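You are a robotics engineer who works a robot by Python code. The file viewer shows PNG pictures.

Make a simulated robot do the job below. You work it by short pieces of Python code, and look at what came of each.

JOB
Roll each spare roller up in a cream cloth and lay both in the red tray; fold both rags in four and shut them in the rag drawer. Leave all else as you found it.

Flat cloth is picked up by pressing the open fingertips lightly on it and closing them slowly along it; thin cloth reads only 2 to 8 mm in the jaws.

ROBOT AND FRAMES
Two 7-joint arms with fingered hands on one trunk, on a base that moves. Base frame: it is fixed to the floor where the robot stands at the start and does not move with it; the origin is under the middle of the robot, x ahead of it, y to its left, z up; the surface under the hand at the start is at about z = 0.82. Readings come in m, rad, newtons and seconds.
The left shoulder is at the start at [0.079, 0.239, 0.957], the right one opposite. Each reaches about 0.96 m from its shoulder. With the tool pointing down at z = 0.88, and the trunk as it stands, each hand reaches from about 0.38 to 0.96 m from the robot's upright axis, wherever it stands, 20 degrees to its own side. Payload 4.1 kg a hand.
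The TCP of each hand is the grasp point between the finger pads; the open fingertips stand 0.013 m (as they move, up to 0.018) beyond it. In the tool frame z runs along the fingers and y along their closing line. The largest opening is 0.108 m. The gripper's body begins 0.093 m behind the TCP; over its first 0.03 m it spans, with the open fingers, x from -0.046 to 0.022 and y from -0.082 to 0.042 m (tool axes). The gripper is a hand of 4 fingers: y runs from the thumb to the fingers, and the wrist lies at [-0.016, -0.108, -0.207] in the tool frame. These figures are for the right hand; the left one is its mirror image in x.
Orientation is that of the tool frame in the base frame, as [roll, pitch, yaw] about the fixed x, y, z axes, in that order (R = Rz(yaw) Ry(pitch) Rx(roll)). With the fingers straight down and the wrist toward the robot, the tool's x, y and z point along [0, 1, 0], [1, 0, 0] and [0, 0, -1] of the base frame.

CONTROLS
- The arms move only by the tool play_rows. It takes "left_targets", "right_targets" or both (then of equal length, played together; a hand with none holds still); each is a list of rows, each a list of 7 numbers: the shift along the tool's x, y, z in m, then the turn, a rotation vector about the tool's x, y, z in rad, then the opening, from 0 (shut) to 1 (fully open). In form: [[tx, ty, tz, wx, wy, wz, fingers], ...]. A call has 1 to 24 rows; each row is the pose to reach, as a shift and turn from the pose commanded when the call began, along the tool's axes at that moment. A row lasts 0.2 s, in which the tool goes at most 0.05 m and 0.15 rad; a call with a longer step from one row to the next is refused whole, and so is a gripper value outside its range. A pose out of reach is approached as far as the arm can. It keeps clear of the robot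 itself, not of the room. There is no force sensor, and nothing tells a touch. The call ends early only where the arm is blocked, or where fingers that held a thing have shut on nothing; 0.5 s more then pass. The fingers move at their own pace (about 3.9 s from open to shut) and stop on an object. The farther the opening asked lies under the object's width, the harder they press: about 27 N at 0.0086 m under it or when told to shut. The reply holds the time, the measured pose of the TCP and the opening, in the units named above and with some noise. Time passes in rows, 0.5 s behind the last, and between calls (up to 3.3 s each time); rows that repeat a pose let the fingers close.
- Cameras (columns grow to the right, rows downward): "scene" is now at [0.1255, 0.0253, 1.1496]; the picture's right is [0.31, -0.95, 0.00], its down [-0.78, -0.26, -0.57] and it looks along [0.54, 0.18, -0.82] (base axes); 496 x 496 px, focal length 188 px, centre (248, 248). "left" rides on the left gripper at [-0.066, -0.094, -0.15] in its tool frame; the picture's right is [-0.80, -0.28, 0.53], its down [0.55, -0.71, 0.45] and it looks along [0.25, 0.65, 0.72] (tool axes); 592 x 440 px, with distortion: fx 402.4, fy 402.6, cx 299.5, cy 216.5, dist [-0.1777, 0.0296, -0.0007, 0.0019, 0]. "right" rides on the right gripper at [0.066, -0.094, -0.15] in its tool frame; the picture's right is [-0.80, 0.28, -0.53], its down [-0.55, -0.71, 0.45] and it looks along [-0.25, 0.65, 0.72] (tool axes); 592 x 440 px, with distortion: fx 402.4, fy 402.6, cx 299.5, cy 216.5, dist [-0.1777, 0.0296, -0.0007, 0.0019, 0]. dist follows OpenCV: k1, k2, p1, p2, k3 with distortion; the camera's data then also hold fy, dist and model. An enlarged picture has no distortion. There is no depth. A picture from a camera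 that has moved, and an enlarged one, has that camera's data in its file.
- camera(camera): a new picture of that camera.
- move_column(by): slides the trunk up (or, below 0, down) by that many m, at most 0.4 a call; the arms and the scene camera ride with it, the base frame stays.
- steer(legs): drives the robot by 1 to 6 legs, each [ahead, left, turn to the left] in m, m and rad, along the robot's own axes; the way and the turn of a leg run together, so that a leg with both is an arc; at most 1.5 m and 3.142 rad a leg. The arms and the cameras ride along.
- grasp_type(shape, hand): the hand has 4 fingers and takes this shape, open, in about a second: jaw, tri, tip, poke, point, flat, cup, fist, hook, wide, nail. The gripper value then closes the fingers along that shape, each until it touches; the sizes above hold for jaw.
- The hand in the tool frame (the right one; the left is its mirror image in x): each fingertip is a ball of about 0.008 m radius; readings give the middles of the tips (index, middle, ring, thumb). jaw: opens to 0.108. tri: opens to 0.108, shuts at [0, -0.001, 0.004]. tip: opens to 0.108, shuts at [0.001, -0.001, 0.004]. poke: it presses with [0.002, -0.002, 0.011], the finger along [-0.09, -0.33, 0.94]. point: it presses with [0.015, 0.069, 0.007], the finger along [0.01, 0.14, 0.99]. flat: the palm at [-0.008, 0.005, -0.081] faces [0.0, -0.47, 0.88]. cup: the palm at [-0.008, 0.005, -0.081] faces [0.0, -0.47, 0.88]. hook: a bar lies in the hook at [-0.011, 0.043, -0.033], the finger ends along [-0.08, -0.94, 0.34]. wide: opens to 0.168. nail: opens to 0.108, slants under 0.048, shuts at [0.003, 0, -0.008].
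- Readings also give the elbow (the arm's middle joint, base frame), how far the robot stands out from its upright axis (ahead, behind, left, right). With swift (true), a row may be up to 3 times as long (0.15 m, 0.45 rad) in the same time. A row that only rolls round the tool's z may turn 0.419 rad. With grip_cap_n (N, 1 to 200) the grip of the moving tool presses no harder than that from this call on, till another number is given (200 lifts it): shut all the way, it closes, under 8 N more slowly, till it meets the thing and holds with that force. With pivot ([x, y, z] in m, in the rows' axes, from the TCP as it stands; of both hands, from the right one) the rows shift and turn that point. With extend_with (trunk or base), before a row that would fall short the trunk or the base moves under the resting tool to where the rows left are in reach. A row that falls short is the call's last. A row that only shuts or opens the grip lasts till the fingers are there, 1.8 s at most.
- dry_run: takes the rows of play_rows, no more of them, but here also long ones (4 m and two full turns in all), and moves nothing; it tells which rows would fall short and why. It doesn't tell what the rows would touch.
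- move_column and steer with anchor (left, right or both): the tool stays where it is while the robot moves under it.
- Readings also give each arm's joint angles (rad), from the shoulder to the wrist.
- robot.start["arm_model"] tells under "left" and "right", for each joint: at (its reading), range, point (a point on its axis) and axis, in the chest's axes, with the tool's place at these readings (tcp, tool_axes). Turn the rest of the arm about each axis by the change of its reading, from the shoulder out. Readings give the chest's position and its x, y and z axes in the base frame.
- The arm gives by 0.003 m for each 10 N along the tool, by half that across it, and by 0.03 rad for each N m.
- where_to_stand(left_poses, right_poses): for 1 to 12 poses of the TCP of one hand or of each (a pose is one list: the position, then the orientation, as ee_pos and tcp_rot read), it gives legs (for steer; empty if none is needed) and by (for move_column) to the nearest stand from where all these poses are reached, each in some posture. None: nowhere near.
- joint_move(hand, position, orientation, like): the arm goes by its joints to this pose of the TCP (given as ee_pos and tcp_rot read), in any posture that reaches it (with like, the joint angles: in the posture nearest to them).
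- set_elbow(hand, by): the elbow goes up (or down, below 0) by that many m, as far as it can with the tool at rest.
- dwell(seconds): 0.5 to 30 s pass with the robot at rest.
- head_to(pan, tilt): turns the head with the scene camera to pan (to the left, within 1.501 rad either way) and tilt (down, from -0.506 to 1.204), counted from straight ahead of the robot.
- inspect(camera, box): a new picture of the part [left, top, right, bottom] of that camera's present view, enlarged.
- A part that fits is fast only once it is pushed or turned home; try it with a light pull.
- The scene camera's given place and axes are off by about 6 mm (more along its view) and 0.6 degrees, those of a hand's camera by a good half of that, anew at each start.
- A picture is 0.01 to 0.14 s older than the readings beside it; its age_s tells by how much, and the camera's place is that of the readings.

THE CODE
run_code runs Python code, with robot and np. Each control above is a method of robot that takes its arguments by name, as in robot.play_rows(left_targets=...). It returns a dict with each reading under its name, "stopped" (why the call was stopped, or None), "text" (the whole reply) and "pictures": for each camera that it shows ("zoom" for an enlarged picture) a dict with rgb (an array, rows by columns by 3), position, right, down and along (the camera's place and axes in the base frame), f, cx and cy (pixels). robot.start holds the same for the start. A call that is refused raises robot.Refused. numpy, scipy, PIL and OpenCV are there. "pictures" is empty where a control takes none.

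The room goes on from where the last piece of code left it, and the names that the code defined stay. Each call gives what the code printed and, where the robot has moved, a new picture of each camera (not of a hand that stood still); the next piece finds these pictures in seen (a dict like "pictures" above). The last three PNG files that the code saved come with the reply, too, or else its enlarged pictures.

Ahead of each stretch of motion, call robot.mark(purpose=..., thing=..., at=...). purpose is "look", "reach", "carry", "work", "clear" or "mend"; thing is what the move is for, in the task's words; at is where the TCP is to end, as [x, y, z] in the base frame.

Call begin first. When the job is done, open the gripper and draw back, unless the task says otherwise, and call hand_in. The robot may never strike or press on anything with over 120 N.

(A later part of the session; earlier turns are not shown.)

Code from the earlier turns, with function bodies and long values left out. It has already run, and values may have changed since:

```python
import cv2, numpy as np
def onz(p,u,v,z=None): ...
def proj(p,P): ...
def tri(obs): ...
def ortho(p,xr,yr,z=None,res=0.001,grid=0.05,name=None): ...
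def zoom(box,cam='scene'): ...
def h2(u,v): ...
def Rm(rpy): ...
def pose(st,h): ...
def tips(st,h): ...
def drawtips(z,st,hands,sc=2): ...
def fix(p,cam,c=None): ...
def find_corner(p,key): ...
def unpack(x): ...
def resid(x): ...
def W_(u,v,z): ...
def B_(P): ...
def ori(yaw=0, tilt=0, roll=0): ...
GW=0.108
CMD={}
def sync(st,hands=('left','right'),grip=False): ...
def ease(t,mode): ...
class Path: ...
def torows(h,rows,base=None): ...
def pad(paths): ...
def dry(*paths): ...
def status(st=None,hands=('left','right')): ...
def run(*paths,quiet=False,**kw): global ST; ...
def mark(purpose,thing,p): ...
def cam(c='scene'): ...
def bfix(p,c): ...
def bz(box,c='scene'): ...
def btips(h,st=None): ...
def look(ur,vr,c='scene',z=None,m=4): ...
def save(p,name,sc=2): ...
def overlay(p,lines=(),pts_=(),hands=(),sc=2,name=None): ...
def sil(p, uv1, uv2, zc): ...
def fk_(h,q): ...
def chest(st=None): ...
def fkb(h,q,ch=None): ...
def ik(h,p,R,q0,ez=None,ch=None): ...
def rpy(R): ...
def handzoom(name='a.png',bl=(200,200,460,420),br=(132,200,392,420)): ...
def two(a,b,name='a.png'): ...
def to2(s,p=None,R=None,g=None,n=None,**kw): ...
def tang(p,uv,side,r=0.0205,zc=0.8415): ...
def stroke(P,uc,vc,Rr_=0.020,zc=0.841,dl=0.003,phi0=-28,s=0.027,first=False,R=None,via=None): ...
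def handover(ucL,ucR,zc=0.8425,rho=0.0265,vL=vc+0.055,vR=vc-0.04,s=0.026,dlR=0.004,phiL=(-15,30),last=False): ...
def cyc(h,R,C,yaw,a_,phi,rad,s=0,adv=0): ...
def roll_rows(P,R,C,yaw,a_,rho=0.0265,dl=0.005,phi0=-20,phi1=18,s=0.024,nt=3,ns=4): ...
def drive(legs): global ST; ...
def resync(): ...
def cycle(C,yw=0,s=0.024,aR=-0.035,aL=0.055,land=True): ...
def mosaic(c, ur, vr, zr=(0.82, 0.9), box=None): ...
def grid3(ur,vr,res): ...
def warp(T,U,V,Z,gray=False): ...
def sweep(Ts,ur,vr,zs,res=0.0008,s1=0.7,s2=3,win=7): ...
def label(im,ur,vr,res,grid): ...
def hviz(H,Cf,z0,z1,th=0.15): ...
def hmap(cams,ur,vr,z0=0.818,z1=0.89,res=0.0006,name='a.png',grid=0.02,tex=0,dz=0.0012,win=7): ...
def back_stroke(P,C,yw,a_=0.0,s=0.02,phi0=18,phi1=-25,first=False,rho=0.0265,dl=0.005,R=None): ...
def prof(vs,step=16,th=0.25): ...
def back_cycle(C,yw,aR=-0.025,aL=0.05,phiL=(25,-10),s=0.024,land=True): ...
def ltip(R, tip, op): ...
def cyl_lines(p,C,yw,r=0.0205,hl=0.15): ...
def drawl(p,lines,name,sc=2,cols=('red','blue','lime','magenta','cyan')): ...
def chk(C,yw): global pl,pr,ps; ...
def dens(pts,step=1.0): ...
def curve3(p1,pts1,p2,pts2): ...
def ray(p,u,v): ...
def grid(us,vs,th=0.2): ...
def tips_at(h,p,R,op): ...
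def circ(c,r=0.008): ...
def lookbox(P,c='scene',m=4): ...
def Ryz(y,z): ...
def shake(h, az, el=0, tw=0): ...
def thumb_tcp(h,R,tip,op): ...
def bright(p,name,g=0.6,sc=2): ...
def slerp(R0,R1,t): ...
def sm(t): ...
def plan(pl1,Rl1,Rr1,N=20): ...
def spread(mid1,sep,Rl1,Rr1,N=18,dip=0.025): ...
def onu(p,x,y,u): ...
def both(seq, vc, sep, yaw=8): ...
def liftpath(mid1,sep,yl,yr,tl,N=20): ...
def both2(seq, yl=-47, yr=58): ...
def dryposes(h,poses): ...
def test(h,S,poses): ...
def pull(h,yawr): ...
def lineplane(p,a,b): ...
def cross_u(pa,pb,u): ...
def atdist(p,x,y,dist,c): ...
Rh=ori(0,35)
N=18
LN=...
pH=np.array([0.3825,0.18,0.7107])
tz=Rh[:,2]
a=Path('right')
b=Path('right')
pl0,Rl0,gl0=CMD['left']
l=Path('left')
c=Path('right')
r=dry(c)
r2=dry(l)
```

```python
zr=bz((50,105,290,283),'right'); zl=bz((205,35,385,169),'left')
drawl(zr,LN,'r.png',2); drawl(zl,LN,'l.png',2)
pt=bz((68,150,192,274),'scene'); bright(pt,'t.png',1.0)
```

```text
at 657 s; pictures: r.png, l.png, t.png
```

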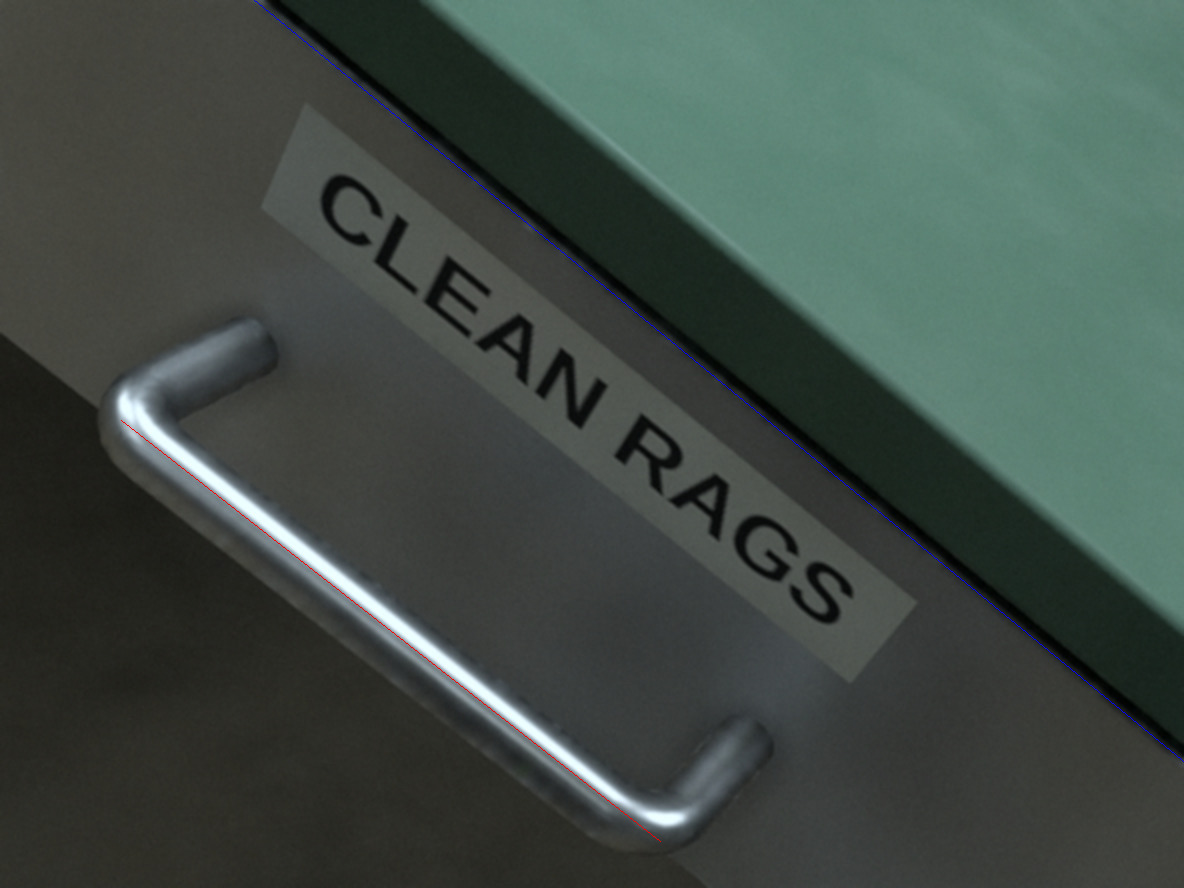

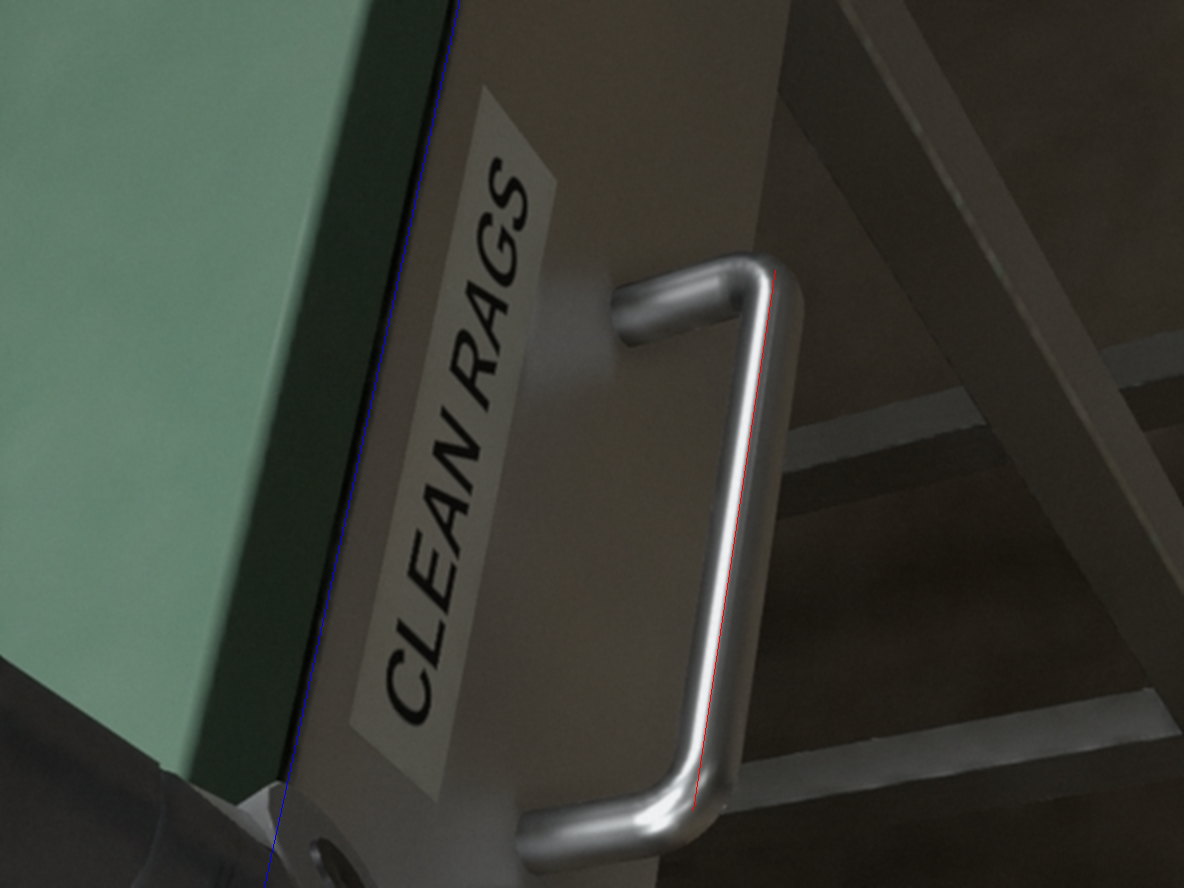

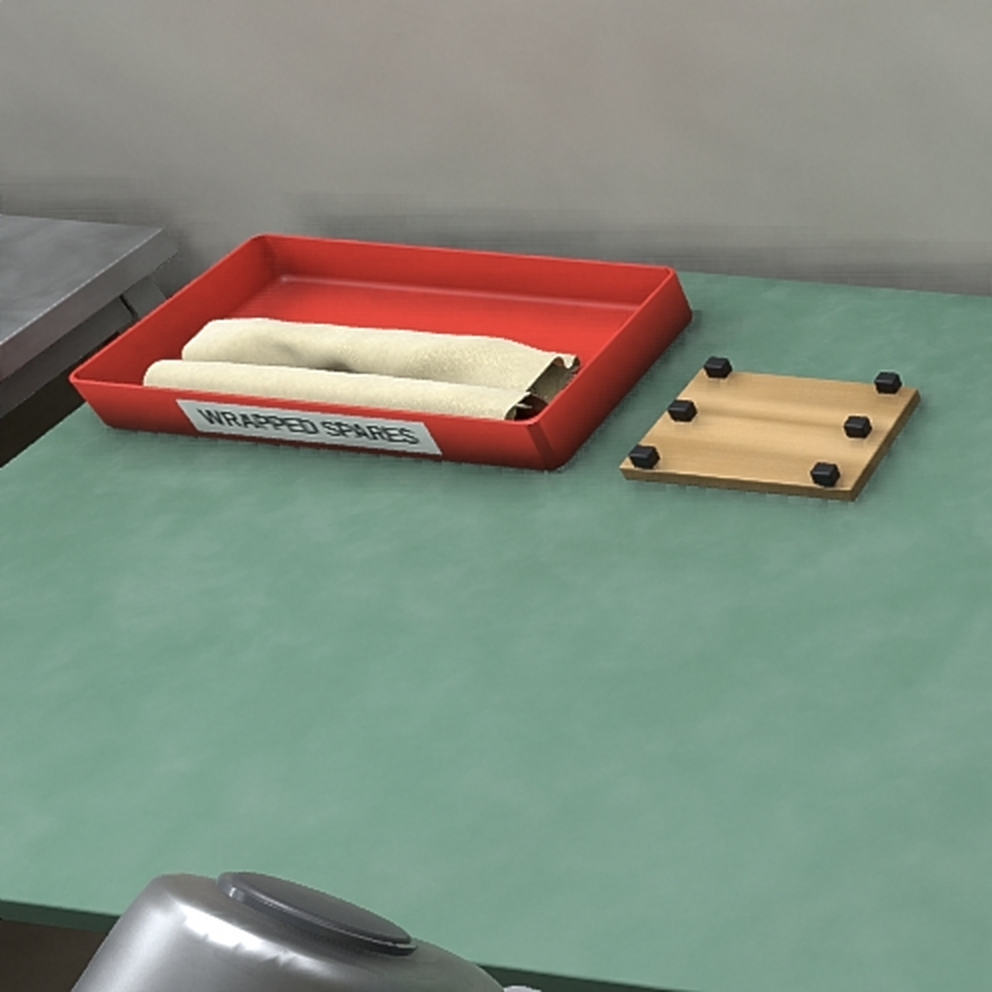

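```python
pt=bz((74,152,158,236),'scene'); bright(pt,'t.png',1.3)
status()
```

```text
left at [0.2344 0.4707 0.9306] err mm [-0.6  0.7  0.6] rot [-0.001  0.002 -0.002] w 0.104 q [1.267, 1.63, -2.3, 2.484, 0.023, -0.332, 0.965] elbow [0.09 0.78 1.37]
right at [0.2485 0.0508 0.9011] err mm [-1.5  0.8  1.1] rot [-0.     0.     0.002] w 0.0959 q [-0.007, 0.754, -1.211, 2.477, -0.592, -1.374, 1.178] elbow [-0.03 -0.3   1.  ]
at 657 s; pictures: t.png
```

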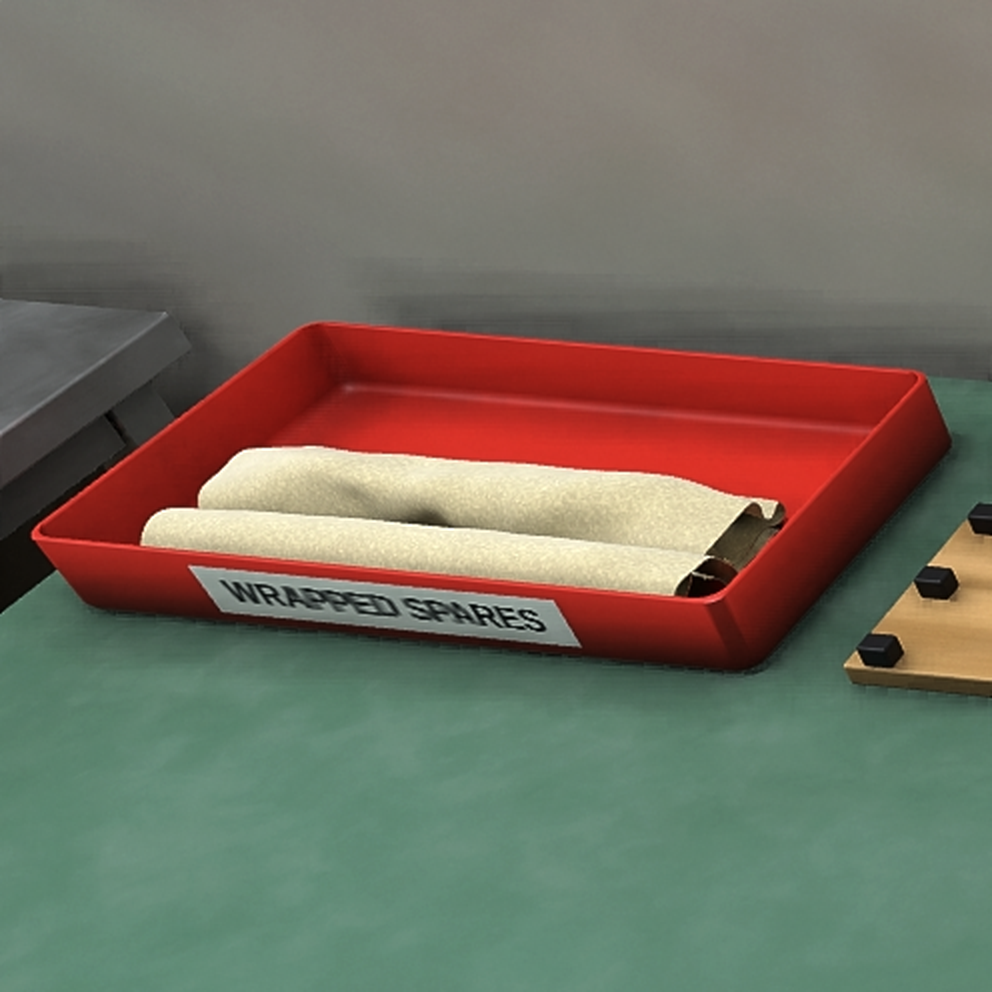

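Request:
hand_in()

```text
Handed in.
```

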